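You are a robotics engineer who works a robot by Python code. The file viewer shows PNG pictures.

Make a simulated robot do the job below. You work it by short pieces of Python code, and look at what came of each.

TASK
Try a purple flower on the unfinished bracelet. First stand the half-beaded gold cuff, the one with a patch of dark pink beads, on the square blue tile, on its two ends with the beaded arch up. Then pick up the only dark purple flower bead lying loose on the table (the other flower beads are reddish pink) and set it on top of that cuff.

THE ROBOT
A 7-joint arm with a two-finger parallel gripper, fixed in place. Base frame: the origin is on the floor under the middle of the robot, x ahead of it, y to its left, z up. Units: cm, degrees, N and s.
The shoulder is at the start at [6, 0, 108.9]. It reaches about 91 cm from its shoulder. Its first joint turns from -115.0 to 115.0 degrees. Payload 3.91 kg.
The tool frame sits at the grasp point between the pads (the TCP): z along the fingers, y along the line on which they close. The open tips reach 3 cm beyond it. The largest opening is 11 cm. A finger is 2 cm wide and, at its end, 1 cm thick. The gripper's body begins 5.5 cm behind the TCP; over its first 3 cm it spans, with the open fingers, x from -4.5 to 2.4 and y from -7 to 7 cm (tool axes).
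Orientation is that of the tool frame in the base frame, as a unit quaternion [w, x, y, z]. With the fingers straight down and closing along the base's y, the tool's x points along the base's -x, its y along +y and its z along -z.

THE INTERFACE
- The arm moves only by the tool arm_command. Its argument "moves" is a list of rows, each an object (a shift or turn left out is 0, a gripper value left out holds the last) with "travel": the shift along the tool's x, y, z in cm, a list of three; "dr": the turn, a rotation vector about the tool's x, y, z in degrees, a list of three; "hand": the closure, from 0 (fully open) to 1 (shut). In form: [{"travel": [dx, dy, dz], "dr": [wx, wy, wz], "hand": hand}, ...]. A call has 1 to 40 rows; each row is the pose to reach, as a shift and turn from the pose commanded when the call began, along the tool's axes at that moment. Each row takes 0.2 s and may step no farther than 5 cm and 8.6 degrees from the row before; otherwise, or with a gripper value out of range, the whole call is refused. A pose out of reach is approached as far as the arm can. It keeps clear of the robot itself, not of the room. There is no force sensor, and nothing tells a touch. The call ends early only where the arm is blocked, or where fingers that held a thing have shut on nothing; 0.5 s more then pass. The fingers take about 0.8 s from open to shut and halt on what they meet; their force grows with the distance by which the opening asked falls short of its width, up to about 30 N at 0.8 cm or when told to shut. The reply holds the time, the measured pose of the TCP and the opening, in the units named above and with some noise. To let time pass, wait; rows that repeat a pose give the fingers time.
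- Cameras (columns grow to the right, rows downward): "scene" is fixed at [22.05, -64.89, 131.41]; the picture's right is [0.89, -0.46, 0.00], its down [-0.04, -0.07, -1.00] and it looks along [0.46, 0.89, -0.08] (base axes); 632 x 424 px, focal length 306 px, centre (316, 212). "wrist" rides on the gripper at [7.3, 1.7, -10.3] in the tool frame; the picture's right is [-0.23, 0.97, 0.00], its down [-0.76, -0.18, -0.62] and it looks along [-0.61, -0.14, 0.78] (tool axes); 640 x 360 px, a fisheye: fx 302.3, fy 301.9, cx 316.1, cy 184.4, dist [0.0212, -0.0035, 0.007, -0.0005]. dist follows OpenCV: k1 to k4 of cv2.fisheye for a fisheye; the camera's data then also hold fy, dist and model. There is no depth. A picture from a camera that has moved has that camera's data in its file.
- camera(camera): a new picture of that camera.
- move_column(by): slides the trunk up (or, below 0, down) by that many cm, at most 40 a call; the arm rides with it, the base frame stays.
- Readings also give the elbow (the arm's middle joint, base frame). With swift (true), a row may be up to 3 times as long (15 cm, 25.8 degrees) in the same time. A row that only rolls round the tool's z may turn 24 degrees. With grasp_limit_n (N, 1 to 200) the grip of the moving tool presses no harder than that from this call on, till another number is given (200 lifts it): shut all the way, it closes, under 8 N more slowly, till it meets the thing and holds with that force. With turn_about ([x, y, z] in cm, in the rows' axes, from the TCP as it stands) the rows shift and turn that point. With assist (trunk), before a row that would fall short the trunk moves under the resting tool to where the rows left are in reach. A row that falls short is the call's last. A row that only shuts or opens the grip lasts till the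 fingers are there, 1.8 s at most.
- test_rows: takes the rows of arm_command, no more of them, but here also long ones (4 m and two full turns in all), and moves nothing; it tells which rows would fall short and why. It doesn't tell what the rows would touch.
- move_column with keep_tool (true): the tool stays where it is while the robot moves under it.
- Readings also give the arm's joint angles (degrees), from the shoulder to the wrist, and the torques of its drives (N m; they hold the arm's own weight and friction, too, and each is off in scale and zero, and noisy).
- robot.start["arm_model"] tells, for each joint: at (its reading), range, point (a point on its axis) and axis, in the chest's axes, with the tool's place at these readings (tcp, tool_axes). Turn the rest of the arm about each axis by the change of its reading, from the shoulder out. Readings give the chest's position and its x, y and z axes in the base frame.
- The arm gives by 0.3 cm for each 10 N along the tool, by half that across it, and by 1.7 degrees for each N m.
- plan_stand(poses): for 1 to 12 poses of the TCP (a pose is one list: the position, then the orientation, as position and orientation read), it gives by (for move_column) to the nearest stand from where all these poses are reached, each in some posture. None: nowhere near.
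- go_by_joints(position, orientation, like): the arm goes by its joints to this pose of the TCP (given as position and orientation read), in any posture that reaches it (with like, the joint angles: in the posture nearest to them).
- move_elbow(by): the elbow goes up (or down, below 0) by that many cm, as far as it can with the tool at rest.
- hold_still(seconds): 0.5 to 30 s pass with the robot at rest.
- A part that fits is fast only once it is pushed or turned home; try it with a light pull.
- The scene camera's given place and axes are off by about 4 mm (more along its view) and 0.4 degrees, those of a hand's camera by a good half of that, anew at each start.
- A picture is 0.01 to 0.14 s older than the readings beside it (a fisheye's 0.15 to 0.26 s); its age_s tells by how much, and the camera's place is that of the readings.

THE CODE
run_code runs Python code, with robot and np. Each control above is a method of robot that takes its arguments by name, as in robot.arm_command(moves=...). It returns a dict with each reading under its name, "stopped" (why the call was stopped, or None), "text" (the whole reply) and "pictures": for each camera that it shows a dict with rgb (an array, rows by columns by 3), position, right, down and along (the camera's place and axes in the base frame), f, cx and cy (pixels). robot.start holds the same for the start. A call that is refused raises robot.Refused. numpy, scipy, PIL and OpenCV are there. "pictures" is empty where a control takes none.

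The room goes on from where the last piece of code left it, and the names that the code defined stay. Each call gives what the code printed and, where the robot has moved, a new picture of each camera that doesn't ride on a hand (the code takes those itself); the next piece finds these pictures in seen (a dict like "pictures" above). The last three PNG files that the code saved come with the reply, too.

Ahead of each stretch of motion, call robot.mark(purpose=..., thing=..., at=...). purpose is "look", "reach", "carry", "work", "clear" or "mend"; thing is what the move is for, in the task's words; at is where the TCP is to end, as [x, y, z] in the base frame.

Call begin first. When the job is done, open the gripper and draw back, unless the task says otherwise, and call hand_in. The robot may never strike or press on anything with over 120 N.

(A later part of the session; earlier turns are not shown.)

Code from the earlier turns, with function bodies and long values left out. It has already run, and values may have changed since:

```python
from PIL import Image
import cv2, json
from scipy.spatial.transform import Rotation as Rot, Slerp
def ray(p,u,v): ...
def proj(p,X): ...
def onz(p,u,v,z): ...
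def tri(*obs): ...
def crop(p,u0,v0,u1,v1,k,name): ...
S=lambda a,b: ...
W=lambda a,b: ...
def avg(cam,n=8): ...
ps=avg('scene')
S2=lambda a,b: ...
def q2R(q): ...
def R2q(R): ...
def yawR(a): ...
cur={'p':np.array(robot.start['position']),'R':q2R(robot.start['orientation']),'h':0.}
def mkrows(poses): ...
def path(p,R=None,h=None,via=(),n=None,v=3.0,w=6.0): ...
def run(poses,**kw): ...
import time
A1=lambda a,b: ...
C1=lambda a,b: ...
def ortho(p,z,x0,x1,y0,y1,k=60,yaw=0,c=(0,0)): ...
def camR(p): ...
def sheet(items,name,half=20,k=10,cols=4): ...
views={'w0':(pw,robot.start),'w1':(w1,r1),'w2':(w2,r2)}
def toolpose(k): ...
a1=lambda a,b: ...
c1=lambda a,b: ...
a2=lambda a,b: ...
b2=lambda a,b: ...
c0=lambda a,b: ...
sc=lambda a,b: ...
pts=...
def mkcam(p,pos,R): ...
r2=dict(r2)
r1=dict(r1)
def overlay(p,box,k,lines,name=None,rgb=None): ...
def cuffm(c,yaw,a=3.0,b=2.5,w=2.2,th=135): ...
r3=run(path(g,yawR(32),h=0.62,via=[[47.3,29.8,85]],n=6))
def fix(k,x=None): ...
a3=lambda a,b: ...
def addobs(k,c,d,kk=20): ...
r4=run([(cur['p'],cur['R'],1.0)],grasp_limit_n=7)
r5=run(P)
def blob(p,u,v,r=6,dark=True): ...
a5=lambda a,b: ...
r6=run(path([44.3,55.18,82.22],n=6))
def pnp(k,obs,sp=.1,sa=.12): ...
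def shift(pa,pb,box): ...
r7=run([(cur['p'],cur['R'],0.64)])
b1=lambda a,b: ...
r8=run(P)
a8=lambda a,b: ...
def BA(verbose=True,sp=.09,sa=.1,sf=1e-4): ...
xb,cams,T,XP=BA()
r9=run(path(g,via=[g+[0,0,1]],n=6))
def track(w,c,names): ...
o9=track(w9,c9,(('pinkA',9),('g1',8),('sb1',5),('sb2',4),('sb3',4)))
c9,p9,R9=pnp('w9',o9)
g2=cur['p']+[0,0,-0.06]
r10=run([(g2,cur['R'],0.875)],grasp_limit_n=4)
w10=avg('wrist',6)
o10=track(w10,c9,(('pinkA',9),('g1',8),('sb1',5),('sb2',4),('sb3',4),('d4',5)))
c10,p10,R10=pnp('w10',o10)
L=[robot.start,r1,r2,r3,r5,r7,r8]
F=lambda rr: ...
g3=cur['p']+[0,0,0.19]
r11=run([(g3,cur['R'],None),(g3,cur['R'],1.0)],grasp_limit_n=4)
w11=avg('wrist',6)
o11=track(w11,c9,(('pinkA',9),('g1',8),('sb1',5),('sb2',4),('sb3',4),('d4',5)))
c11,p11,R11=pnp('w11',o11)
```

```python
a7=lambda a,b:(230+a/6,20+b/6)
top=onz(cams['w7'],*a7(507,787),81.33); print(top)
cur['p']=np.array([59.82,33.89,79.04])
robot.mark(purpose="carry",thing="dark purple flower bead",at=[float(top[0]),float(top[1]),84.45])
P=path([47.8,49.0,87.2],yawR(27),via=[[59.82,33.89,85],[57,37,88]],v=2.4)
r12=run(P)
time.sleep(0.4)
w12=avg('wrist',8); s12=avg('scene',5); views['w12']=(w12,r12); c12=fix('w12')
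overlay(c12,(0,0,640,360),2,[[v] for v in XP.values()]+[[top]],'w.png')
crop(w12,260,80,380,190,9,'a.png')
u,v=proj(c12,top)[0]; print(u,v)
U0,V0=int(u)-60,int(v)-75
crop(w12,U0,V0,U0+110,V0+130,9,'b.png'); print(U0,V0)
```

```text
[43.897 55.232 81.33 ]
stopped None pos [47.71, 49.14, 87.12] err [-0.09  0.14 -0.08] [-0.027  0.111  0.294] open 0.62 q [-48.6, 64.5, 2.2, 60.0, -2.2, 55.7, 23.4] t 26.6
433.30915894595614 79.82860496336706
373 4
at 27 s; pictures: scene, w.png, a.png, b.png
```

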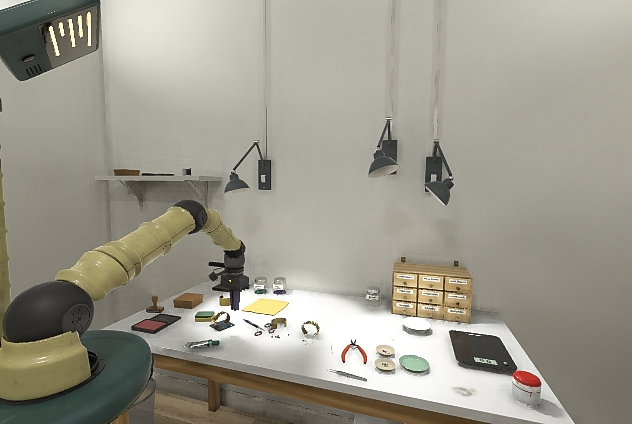

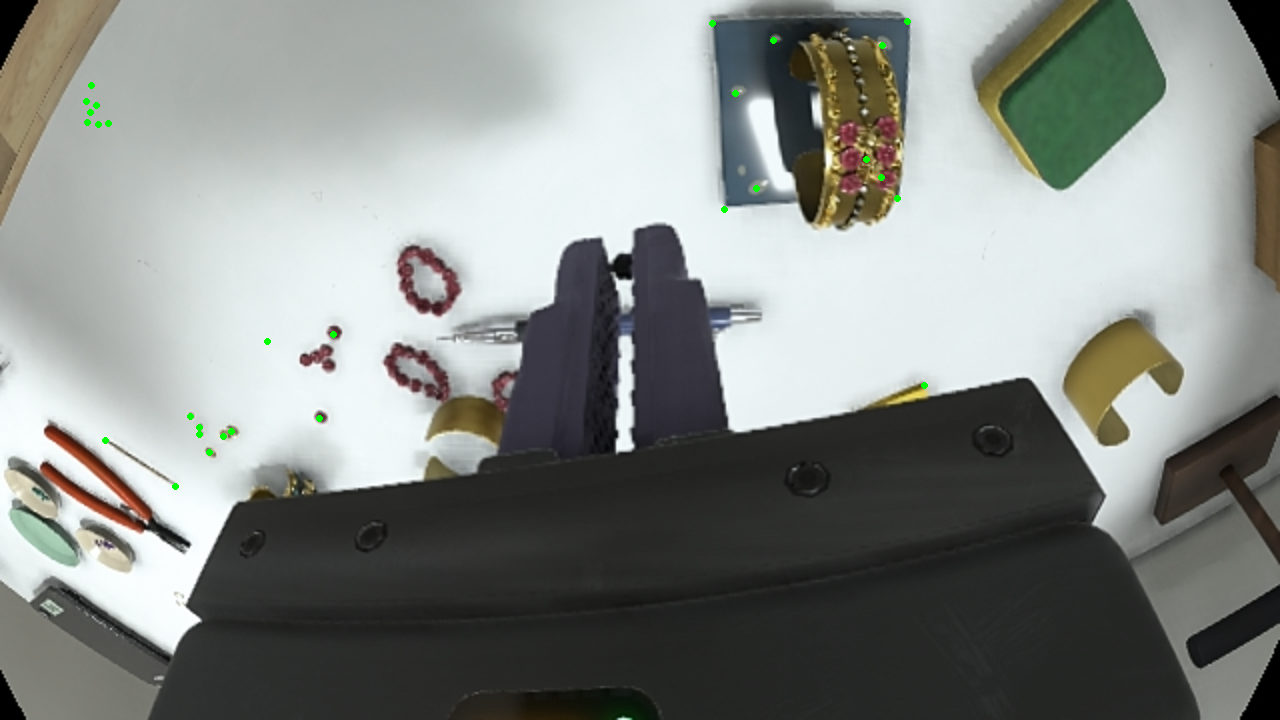

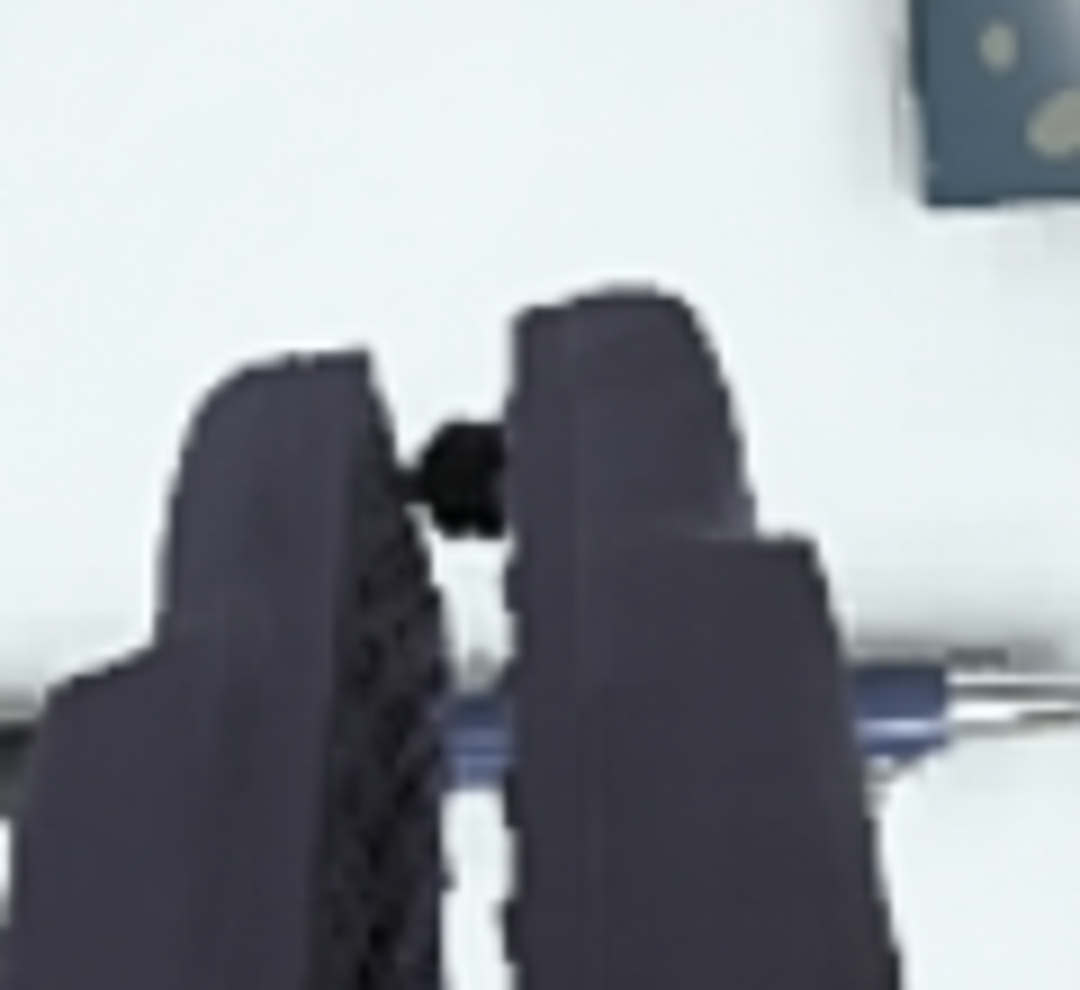

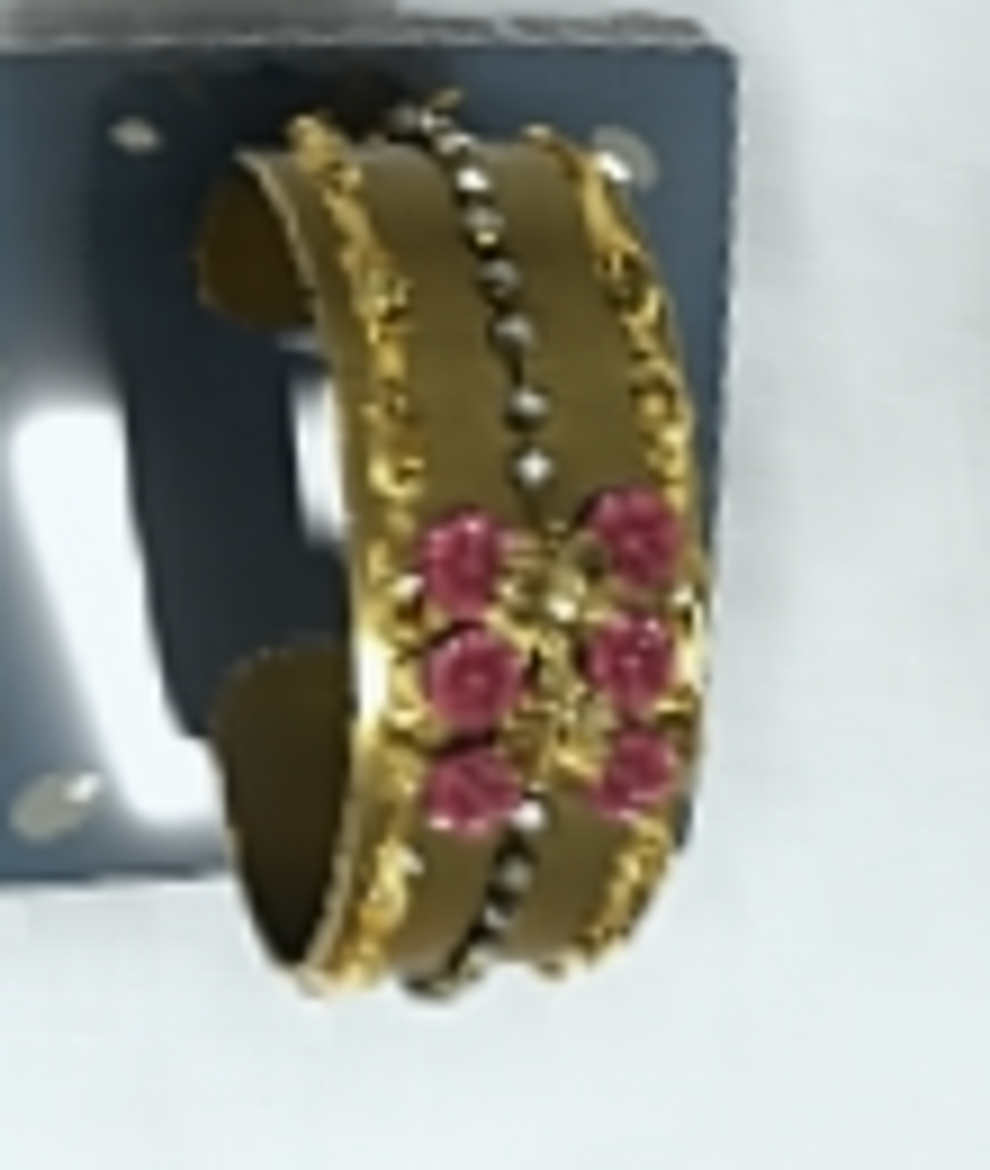

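```python
b12=lambda a,b:(373+a/9,4+b/9)
o12={n:blob(w12,*(proj(c12,XP[n])[0]+[.8,-.8]),r=r_,dark=n[0]!='d') for n,r_ in (('d1',4),('d3',5),('d4',7),('pinkA',5),('pinkB',5))}
o12['d2']=b12(622,158)
for n,uv in o12.items(): pts[n][0]['w12']=uv
for n,uv in o9.items(): pts[n][0]['w9']=uv
for k in ('w10','w11'): views.pop(k,None)
sheet([(w12,*v) for v in o12.values()],'a.png',half=10,k=16,cols=3)
cf=dict(n1=((462,614),(535,466)),n2=((453,557),(527,407)),n3=((438,490),(514,330)),n4=((428,438),(500,275)),n5=((422,386),(485,222)),n6=((421,341),(473,180)),
f1=((541,903),(528,812)),f2=((547,935),(512,873)),
R1=((557,660),(635,535)),R2=((584,768),(632,660)),R3=((608,857),(637,775)),L1=((405,712),(462,560)),L2=((435,805),(472,678)),L3=((468,888),(470,790)),G1=((490,722),(555,585)),G2=((520,845),(555,735)))
for n,(a,b) in cf.items(): pts['T'+n]=({'w7':a7(*a),'w12':b12(*b)},None,0)
xb,cams,T,XP=BA(False)
print({k:T[k][0] for k in T}); print(XP['purple'],XP['d3'])
Ry=Rot.from_euler('z',22,degrees=True)
for n in cf: print(n,Ry.inv().apply(XP['T'+n]-[top[0],top[1],0]))
```

```text
cost 178.7189024876985 n 260
mount [-0.159  0.123  0.001 -0.267  0.007 -0.091] sd [0.052 0.024 0.08  0.125 0.083 0.065] scene [-0.23   0.53   0.111 -0.334  0.571 -0.42 ] zt,gap,fw,f [75.858  0.086  0.947 -0.     0.   ] sd [0.09  0.045 0.013 0.    0.   ]
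('tw', 'w0', array([0.705, 0.626]))
('d3', 'w12', array([-1.633, -0.339]))
('d4', 'w12', array([-6.209,  4.154]))
('Tn6', 'w7', array([-0.844, -0.526]))
('Tn6', 'w12', array([ 0.725, -0.536]))
('Tf1', 'w12', array([0.519, 1.113]))
('tip', 'w8', -1, -1, array([-0.095, -0.717]))
('stip', 'w8', 1, array([ 0.173, -0.973]))
('stip', 'w8', -1, array([-0.064, -0.877]))
{'w0': array([ 65.017,  -5.662, 106.523]), 'w1': array([45.593, 29.925, 93.994]), 'w2': array([46.111, 29.182, 87.578]), 'w3': array([47.387, 29.947, 81.701]), 'w5': array([44.287, 55.187, 83.409]), 'w6': array([44.214, 55.186, 82.181]), 'w7': array([44.224, 55.177, 82.107]), 'w8': array([59.947, 33.736, 80.542]), 'w9': array([59.763, 33.923, 79.017]), 'w12': array([47.696, 49.126, 87.164])}
[59.825 33.879 75.98 ] [44.076 52.058 76.453]
n1 [-1.37  -0.041 81.126]
n2 [-1.705 -0.027 80.906]
n3 [-2.112 -0.041 80.582]
n4 [-2.461 -0.046 80.48 ]
n5 [-2.725 -0.034 80.195]
n6 [-3.022 -0.006 79.929]
f1 [ 1.039 -0.025 81.26 ]
f2 [ 1.473 -0.067 81.12 ]
R1 [-0.964  0.552 81.323]
R2 [-0.112  0.56  81.382]
R3 [ 0.653  0.588 81.439]
L1 [-0.808 -0.583 81.315]
L2 [-0.057 -0.544 81.412]
L3 [ 0.754 -0.502 81.341]
G1 [-0.653 -0.002 81.421]
G2 [ 0.328 -0.008 81.537]
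at 27 s; pictures: a.png
```

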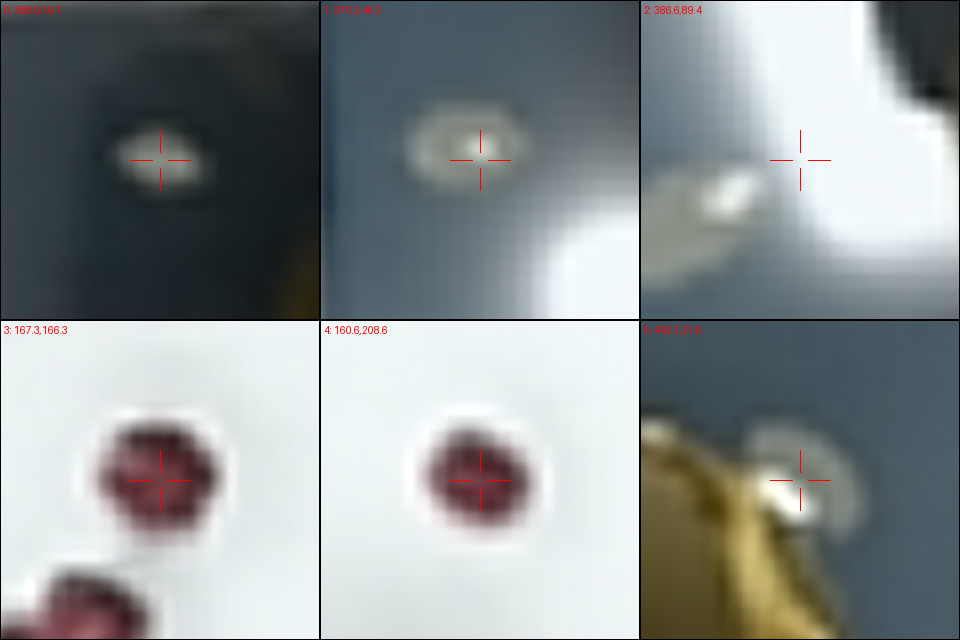

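```python
pts['d3'][0]['w12']=(369.3,45.3); pts['d4'][0]['w12']=b12(57,803)
xb,cams,T,XP=BA(False)
for n in cf: print(n,Ry.inv().apply(XP['T'+n]-[top[0],top[1],0]))
ctr=np.mean([XP['T'+n] for n in ('R2','L2','G1','G2')],0); print(ctr,XP['purple'],T['w9'][0],T['w12'][0])
bt=T['w9'][1].inv().apply(XP['purple']-T['w9'][0]); print('bead in tool',bt)
aim=ctr+Ry.apply([0.04,0,0])-yawR(22).apply([bt[0],bt[1]*.6,0]); aim[2]=85.3; print(aim)
cur['p']=(cur['p']+T['w12'][0])/2
robot.mark(purpose="carry",thing="dark purple flower bead",at=[float(aim[0]),float(aim[1]),84.8])
r13=run(path(aim,yawR(22),via=[aim+[0,0,2.4]],n=9))
time.sleep(0.4)
w13=avg('wrist',6); s13=avg('scene',5); views['w13']=(w13,r13); c13=fix('w13')
overlay(c13,(0,0,640,360),2,[[v] for v in XP.values()],'w.png')
crop(w13,260,70,370,180,9,'a.png')
```

```text
cost 75.98030957318143 n 260
mount [-0.106  0.142 -0.08  -0.291 -0.002 -0.089] sd [0.052 0.024 0.081 0.124 0.083 0.066] scene [-0.162  0.61   0.041 -0.247  0.51  -0.454] zt,gap,fw,f [75.956  0.145  0.957 -0.     0.   ] sd [0.09  0.045 0.013 0.    0.   ]
('Tf1', 'w12', array([0.364, 1.276]))
('stip', 'w8', 1, array([ 0.254, -0.818]))
('stip', 'w8', -1, array([ 0.014, -0.715]))
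n1 [-1.321 -0.01  81.041]
n2 [-1.665  0.005 80.825]
n3 [-2.11  -0.005 80.613]
n4 [-2.419 -0.012 80.365]
n5 [-2.706 -0.001 80.046]
n6 [-2.933  0.033 79.71 ]
f1 [ 1.119  0.003 81.179]
f2 [ 1.579 -0.041 81.003]
R1 [-0.932  0.587 81.282]
R2 [-0.073  0.594 81.343]
R3 [ 0.677  0.625 81.44 ]
L1 [-0.766 -0.56  81.257]
L2 [-0.018 -0.521 81.375]
L3 [ 0.803 -0.48  81.3  ]
G1 [-0.615  0.028 81.376]
G2 [ 0.367  0.021 81.509]
[43.808 55.229 81.401] [59.787 33.864 76.074] [59.761 33.932 79.038] [47.765 49.1   87.154]
bead in tool [ 0.03  -0.065  2.964]
[43.858 55.291 85.3  ]
stopped None pos [43.68, 55.41, 85.18] err [-0.178  0.119 -0.12 ] [-0.112 -0.022 -0.099] open 0.62 q [-55.6, 71.3, 0.6, 48.0, -0.8, 60.8, 34.2] t 28.7
at 29 s; pictures: scene, w.png, a.png
```

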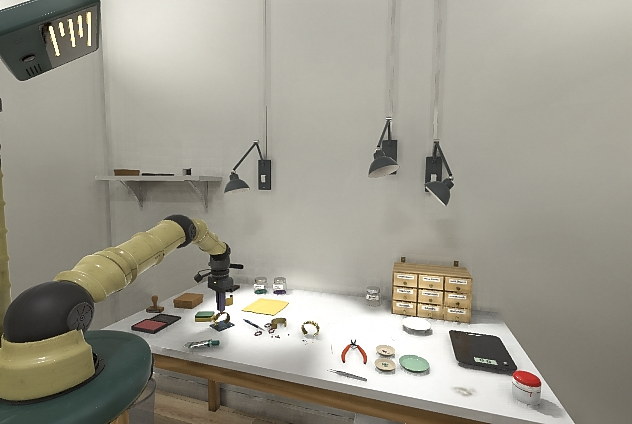

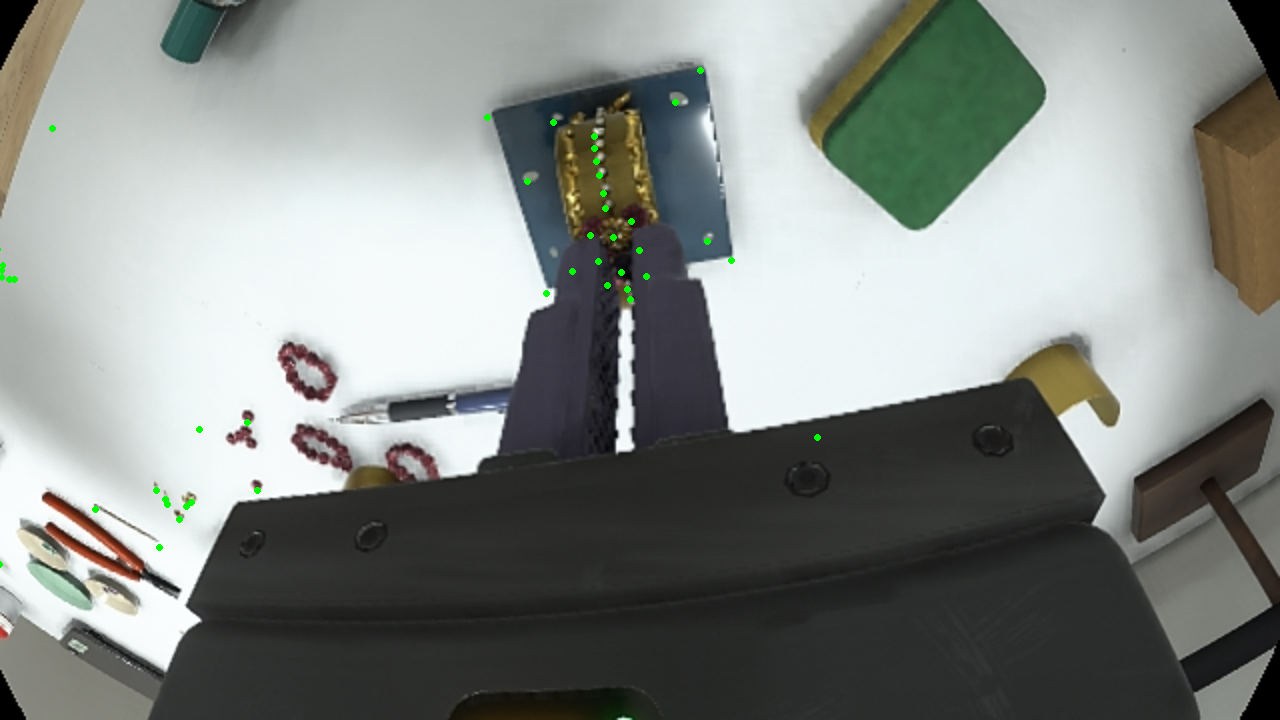

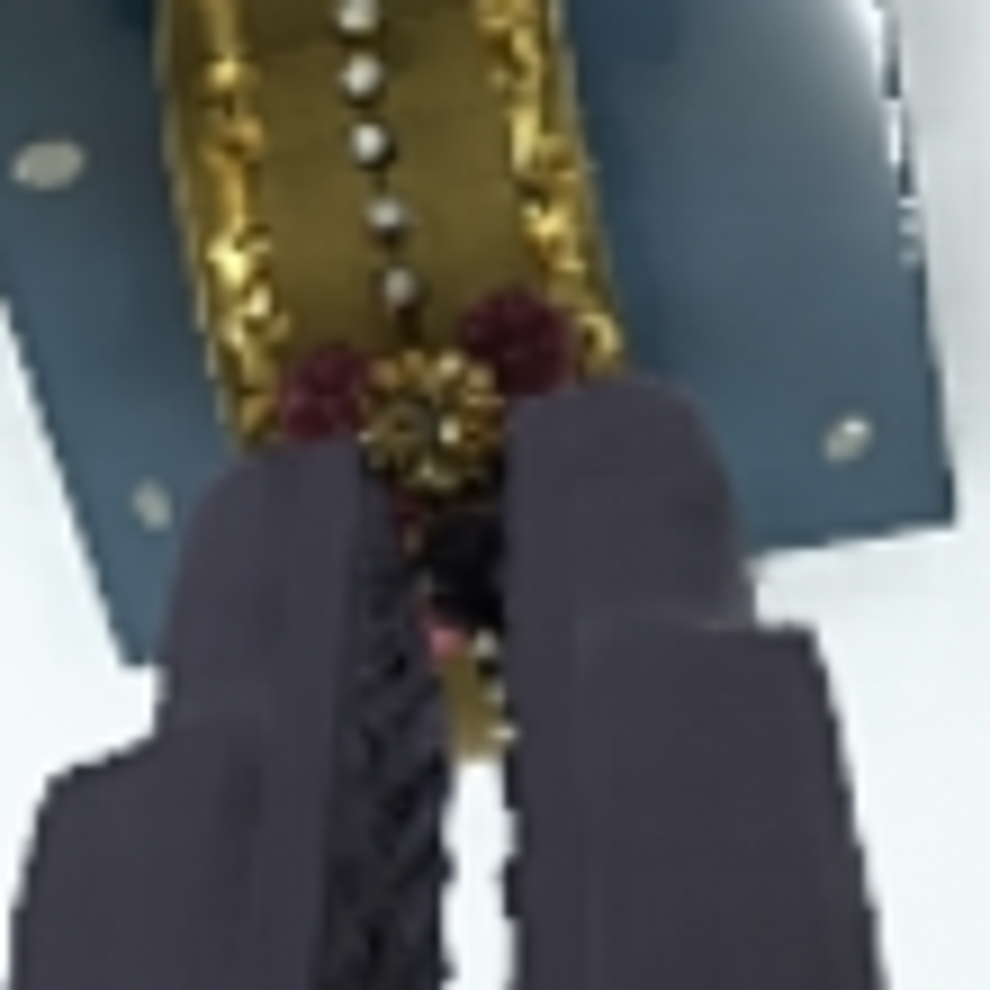

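```python
a13=lambda a,b:(260+a/9,70+b/9)
w13b=avg('wrist',6); print(w13b['position'],w13['position'],shift(w13,w13b,(240,30,370,110))); w13=w13b; views['w13']=(w13,r13)
o13={n:blob(w13,*(proj(c13,XP[n])[0]+[1,-2]),r=r_,dark=n[0]!='d') for n,r_ in (('d1',5),('d2',8),('d3',6),('d5',4),('pinkB',5))}
o13['pinkA']=blob(w13,124,208,r=4)
for n,uv in dict(Tn1=(400,287),Tn2=(386,216),Tn3=(369,142),Tn4=(361,77),Tn5=(355,14),TG1=(431,420),TR1=(516,343)).items(): o13[n]=a13(*uv)
sheet([(w13,*v) for v in o13.values()],'a.png',half=10,k=14,cols=5)
c13,p13,R13=pnp('w13',o13,sp=.2,sa=.2)
print('patch centre in tool',R13.inv().apply(ctr-p13),'aim-p',aim-p13,r13['joint torques'])
```

```text
[36.19 54.34 95.54] [36.19 54.34 95.54] (0.9999954351899818, array([-0.   ,  0.001], dtype=float32))
pnp w13 [43.736 55.398 85.336] [ 0.095 -0.041  0.1   -0.22  -0.209  0.349] 11.237056715023716
patch centre in tool [ 0.005 -0.156  3.936] aim-p [ 0.121 -0.108 -0.036] [0.26, -37.54, 0.62, -10.52, 0.03, -0.12, 0.04]
at 29 s; pictures: a.png
```

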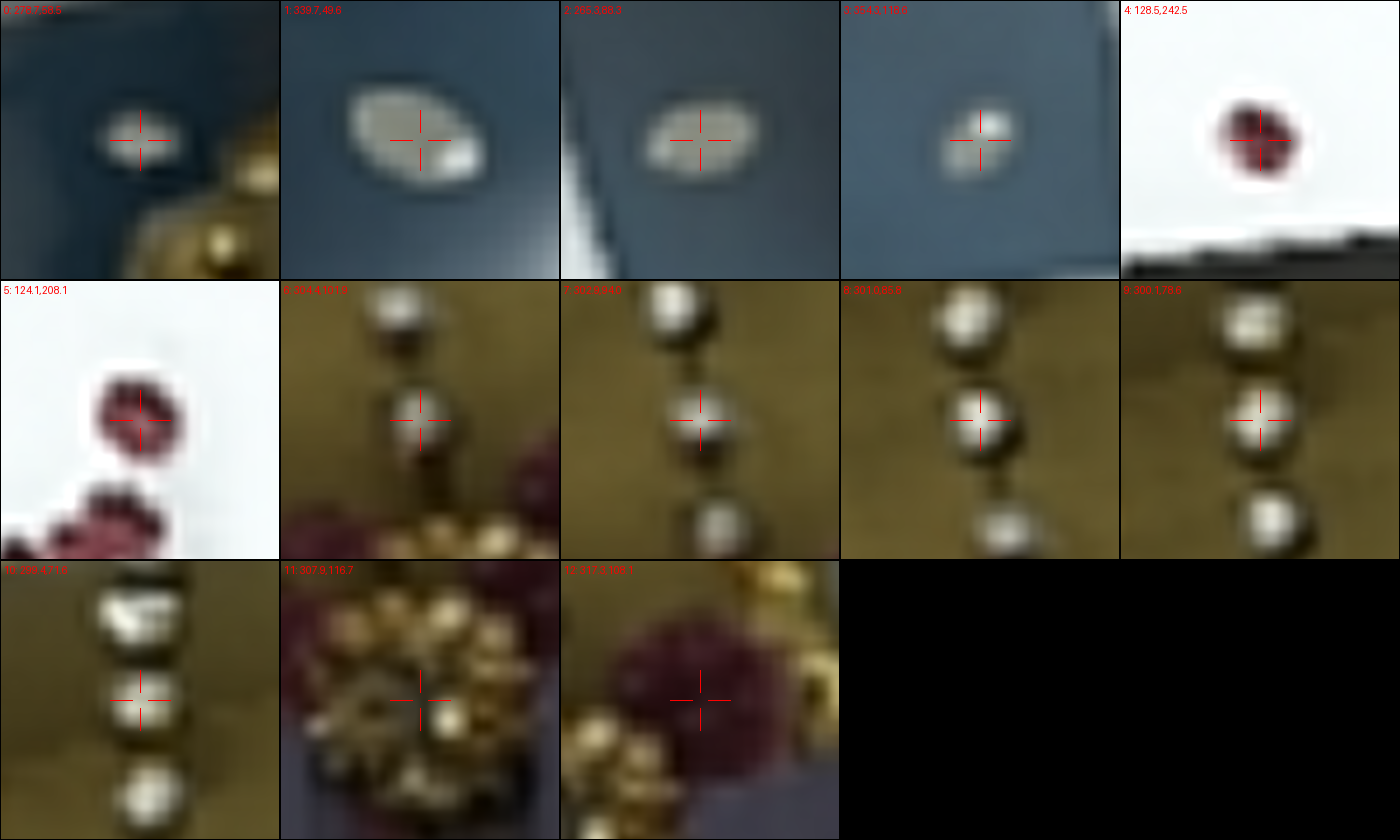

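```python
d=aim-p13; d[2]=-0.62; d[:2]*=0.85
g=cur['p']+d
robot.mark(purpose="carry",thing="dark purple flower bead",at=[float(v) for v in p13+d])
r14=run(path(g,via=[g+[0,0,.4]],n=6))
time.sleep(0.5)
w14=avg('wrist',6); views['w14']=(w14,r14)
def retrack(wa,wb,obs,h=7):
    ga=cv2.cvtColor(wa['rgb'],cv2.COLOR_RGB2GRAY); gb=cv2.cvtColor(wb['rgb'],cv2.COLOR_RGB2GRAY)
    p0=np.array(list(obs.values()),np.float32).reshape(-1,1,2)-.5
    p1,st,er=cv2.calcOpticalFlowPyrLK(ga,gb,p0,None,winSize=(2*h+1,2*h+1),maxLevel=2)
    return {n:tuple(p+.5) for n,p in zip(obs,p1[:,0])}
o14=retrack(w13,w14,o13)
sheet([(w14,*v) for v in o14.values()],'b.png',half=10,k=12,cols=5)
c14,p14,R14=pnp('w14',o14,sp=.2,sa=.2)
print('moved',p14-p13,'asked',d,'patch centre in tool',R14.inv().apply(ctr-p14),r14['joint torques'])
def bright(p,box,k,name,g=.55):
    q=dict(p); q['rgb']=(255*(p['rgb']/255.)**g).astype(np.uint8); crop(q,*box,k,name)
bright(w14,(275,90,350,165),13,'a.png')
s14=avg('scene',5); crop(s14,195,290,250,340,18,'s.png')
```

```text
stopped None pos [43.87, 55.28, 84.76] err [-0.091  0.081  0.08 ] [-0.091 -0.134  0.148] open 0.62 q [-55.5, 71.9, 0.6, 47.8, -0.8, 60.4, 34.0] t 30.0
pnp w14 [43.8   55.347 84.78 ] [-0.061  0.032  0.01  -0.399 -0.229  0.235] 81.44584255390967
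moved [ 0.064 -0.052 -0.556] asked [ 0.103 -0.091 -0.62 ] patch centre in tool [ 0.048 -0.075  3.38 ] [1.89, -33.59, 0.46, -8.33, 0.03, -0.14, 0.06]
at 30 s; pictures: scene, b.png, a.png, s.png
```

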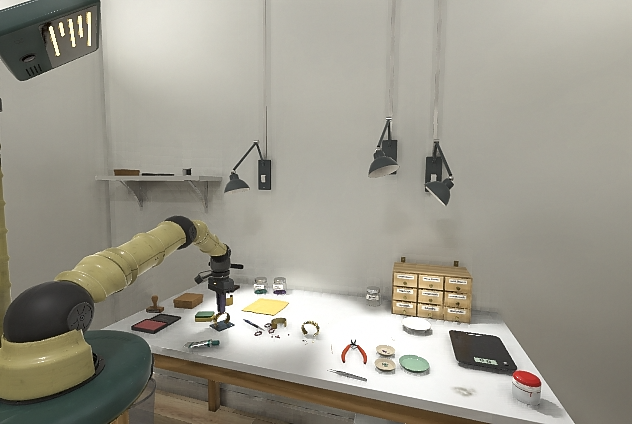

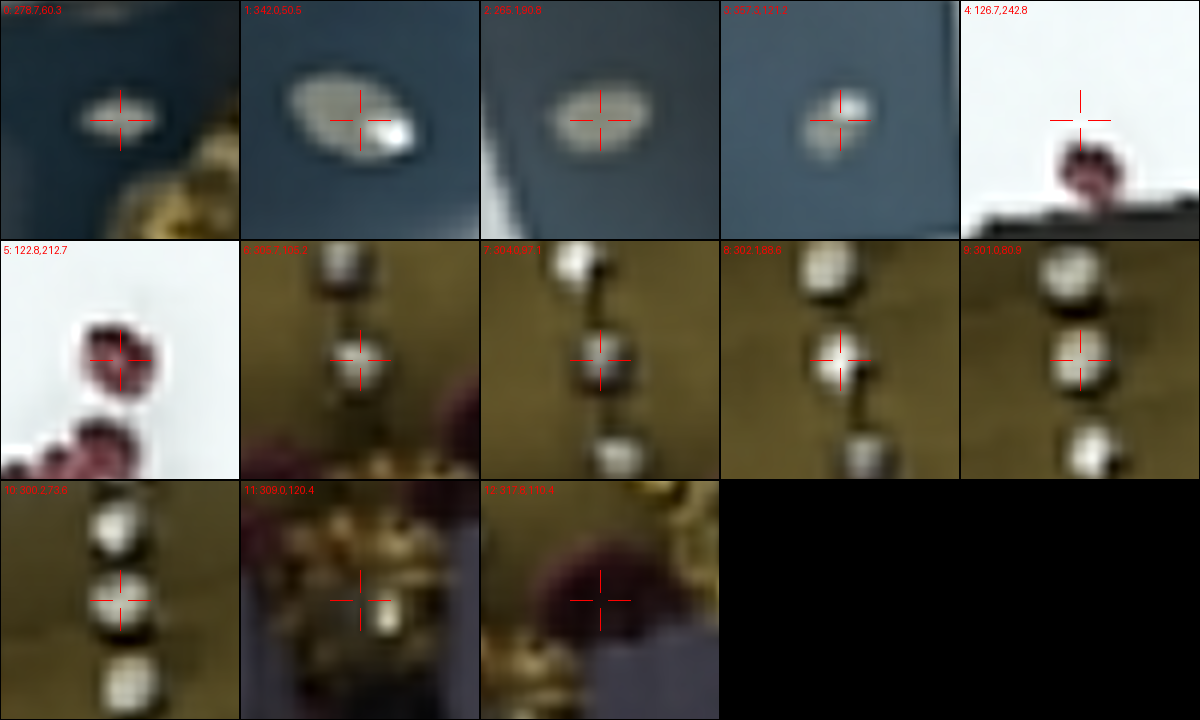

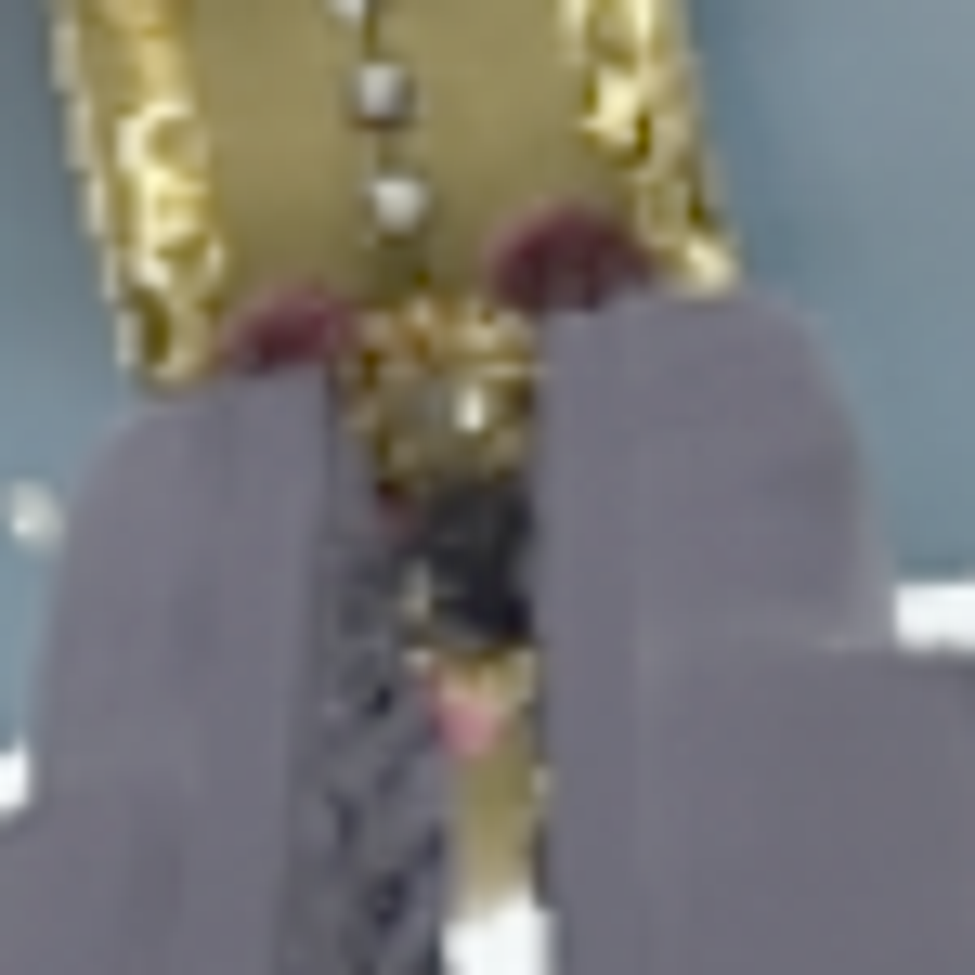

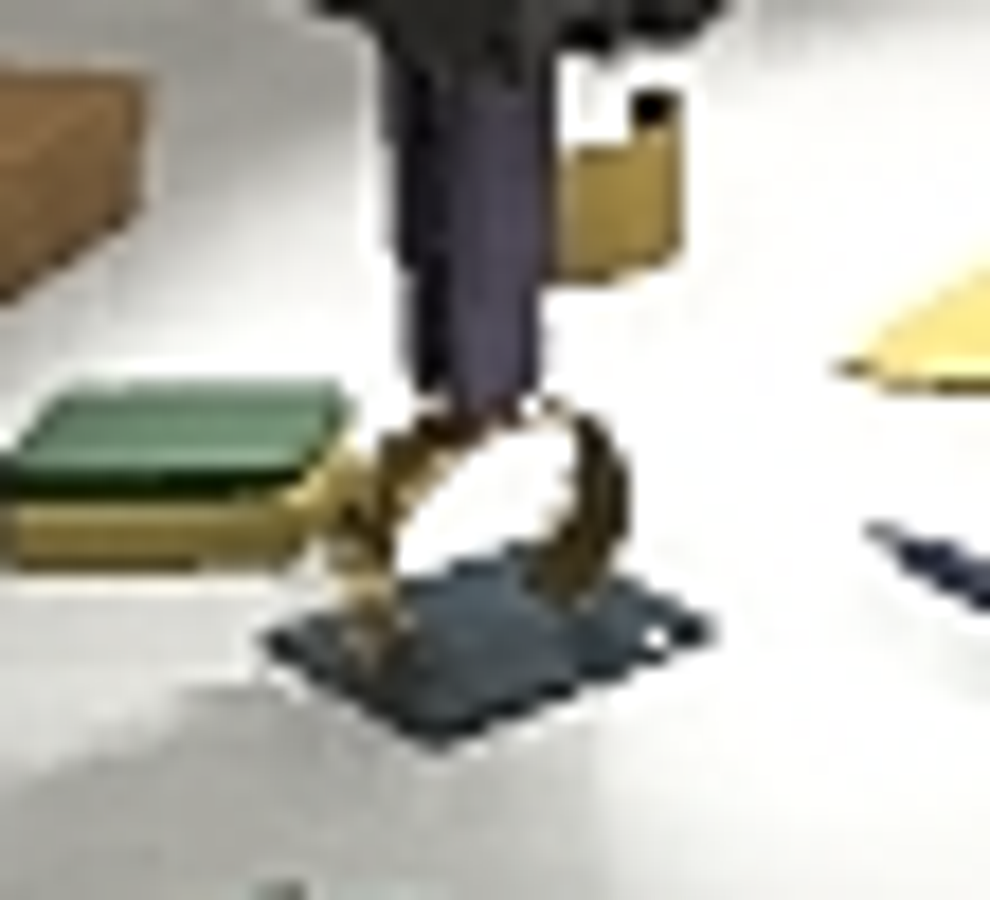

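```python
o14['pinkB']=(127.6,247.1); o14.pop('TR1'); o14['TG1']=(275+445/13,90+400/13)
o14['d2']=(341.2,50.2)
c14,p14,R14=pnp('w14',o14,sp=.2,sa=.2)
print('moved',p14-p13,'asked',d,'patch centre in tool',R14.inv().apply(ctr-p14))
for n,uv in o14.items(): print(n,proj(c14,XP[n])[0]-uv)
print(proj(c14,ctr+[0,0,.42]),a8(468,479))
```

```text
pnp w14 [43.843 55.313 84.692] [-0.019 -0.002 -0.077 -0.164 -0.093 -0.119] 10.774255334383914
moved [ 0.106 -0.086 -0.643] asked [ 0.103 -0.091 -0.62 ] patch centre in tool [ 0.072 -0.044  3.292]
d1 [-0.471 -0.107]
d2 [0.056 0.25 ]
d3 [-0.314 -0.014]
d5 [-0.171  0.426]
pinkB [ 0.199 -0.107]
pinkA [-0.036 -0.04 ]
Tn1 [-0.017  0.174]
Tn2 [0.476 0.406]
Tn3 [ 0.199 -0.564]
Tn4 [-0.171 -0.035]
Tn5 [-0.216  0.044]
TG1 [ 0.357 -0.407]
[[311.941 133.602]] (312.0, 133.22222222222223)
at 30 s; pictures: none, as the robot has not moved
```

```python
g=cur['p']+[0,0,0.15]
robot.mark(purpose="clear",thing="dark purple flower bead",at=[43.85,55.3,84.8])
r15=run([(g,cur['R'],None),(g,cur['R'],0.86)])
time.sleep(0.6)
w15=avg('wrist',6); views['w15']=(w15,r15); print(r15['joint torques'])
bright(w15,(275,90,350,165),13,'a.png')
crop(w15,200,10,420,190,5,'w.png')
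```

```text
stopped None pos [43.9, 55.26, 84.81] err [-0.061  0.061 -0.02 ] [-0.113 -0.022  0.148] open 1.55 q [-55.4, 71.8, 0.6, 47.9, -0.8, 60.4, 33.9] t 30.7
[1.02, -37.73, 0.17, -9.75, 0.0, -0.11, 0.12]
at 31 s; pictures: scene, a.png, w.png
```

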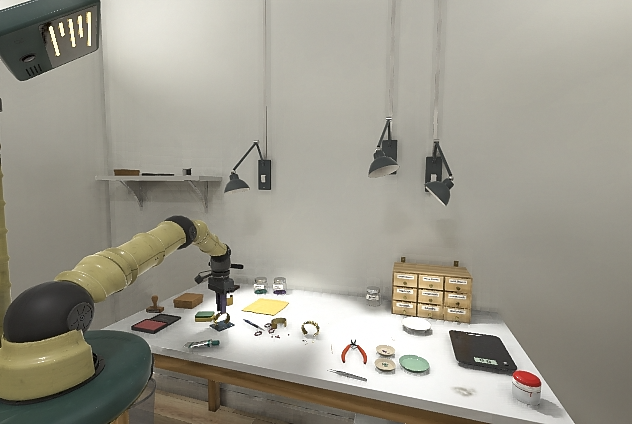

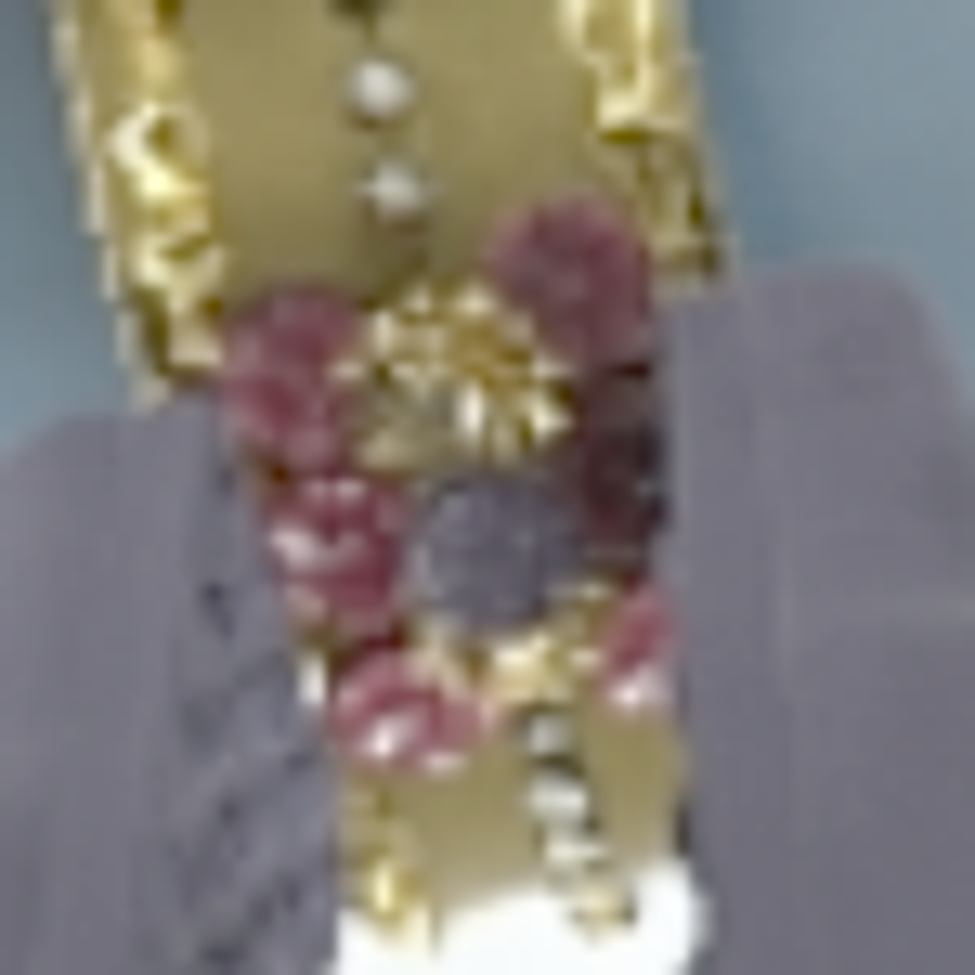

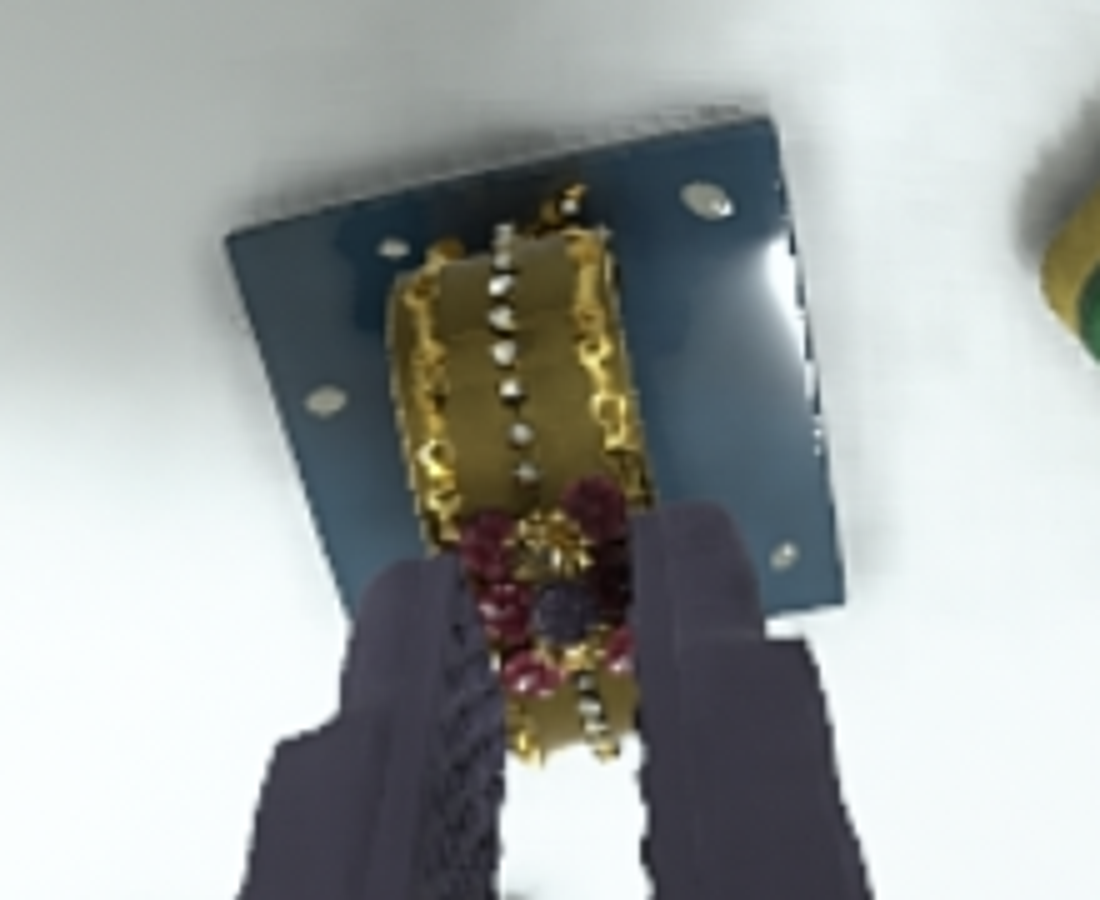

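```python
e=[42.8,52.5,98]
robot.mark(purpose="clear",thing="dark purple flower bead",at=e)
P=path(e,via=[cur['p']+[0,0,8]],n=11)
P=[(p,R,0.86*(1-np.clip((i-2)/7,0,1))) for i,(p,R,h) in enumerate(P)]
r16=run(P)
time.sleep(0.5)
wa=avg('wrist',4); time.sleep(2.5); w16=avg('wrist',6); s16=avg('scene',6)
views['w16']=(w16,r16); u,v=proj(fix('w16'),ctr)[0]; u=int(u);v=int(v); print(u,v)
box=(u-50,max(0,v-55),u+40,v+35)
Image.fromarray(np.hstack([np.array(overlay(w,box,8,[])) for w in (wa,w16)])).save('a.png')
crop(w16,0,0,640,360,2,'w.png')
Image.fromarray(np.vstack([np.array(overlay(w,(120,270,420,385),5,[])) for w in (ps,s16)])).save('s.png')
```

```text
stopped None pos [42.79, 52.63, 98.0] err [-0.01  0.13  0.  ] [-0.203 -0.156  0.148] open 11.0 q [-54.8, 55.6, 0.7, 58.3, -0.9, 66.3, 33.5] t 33.2
341 75
at 33 s; pictures: scene, a.png, w.png, s.png
```

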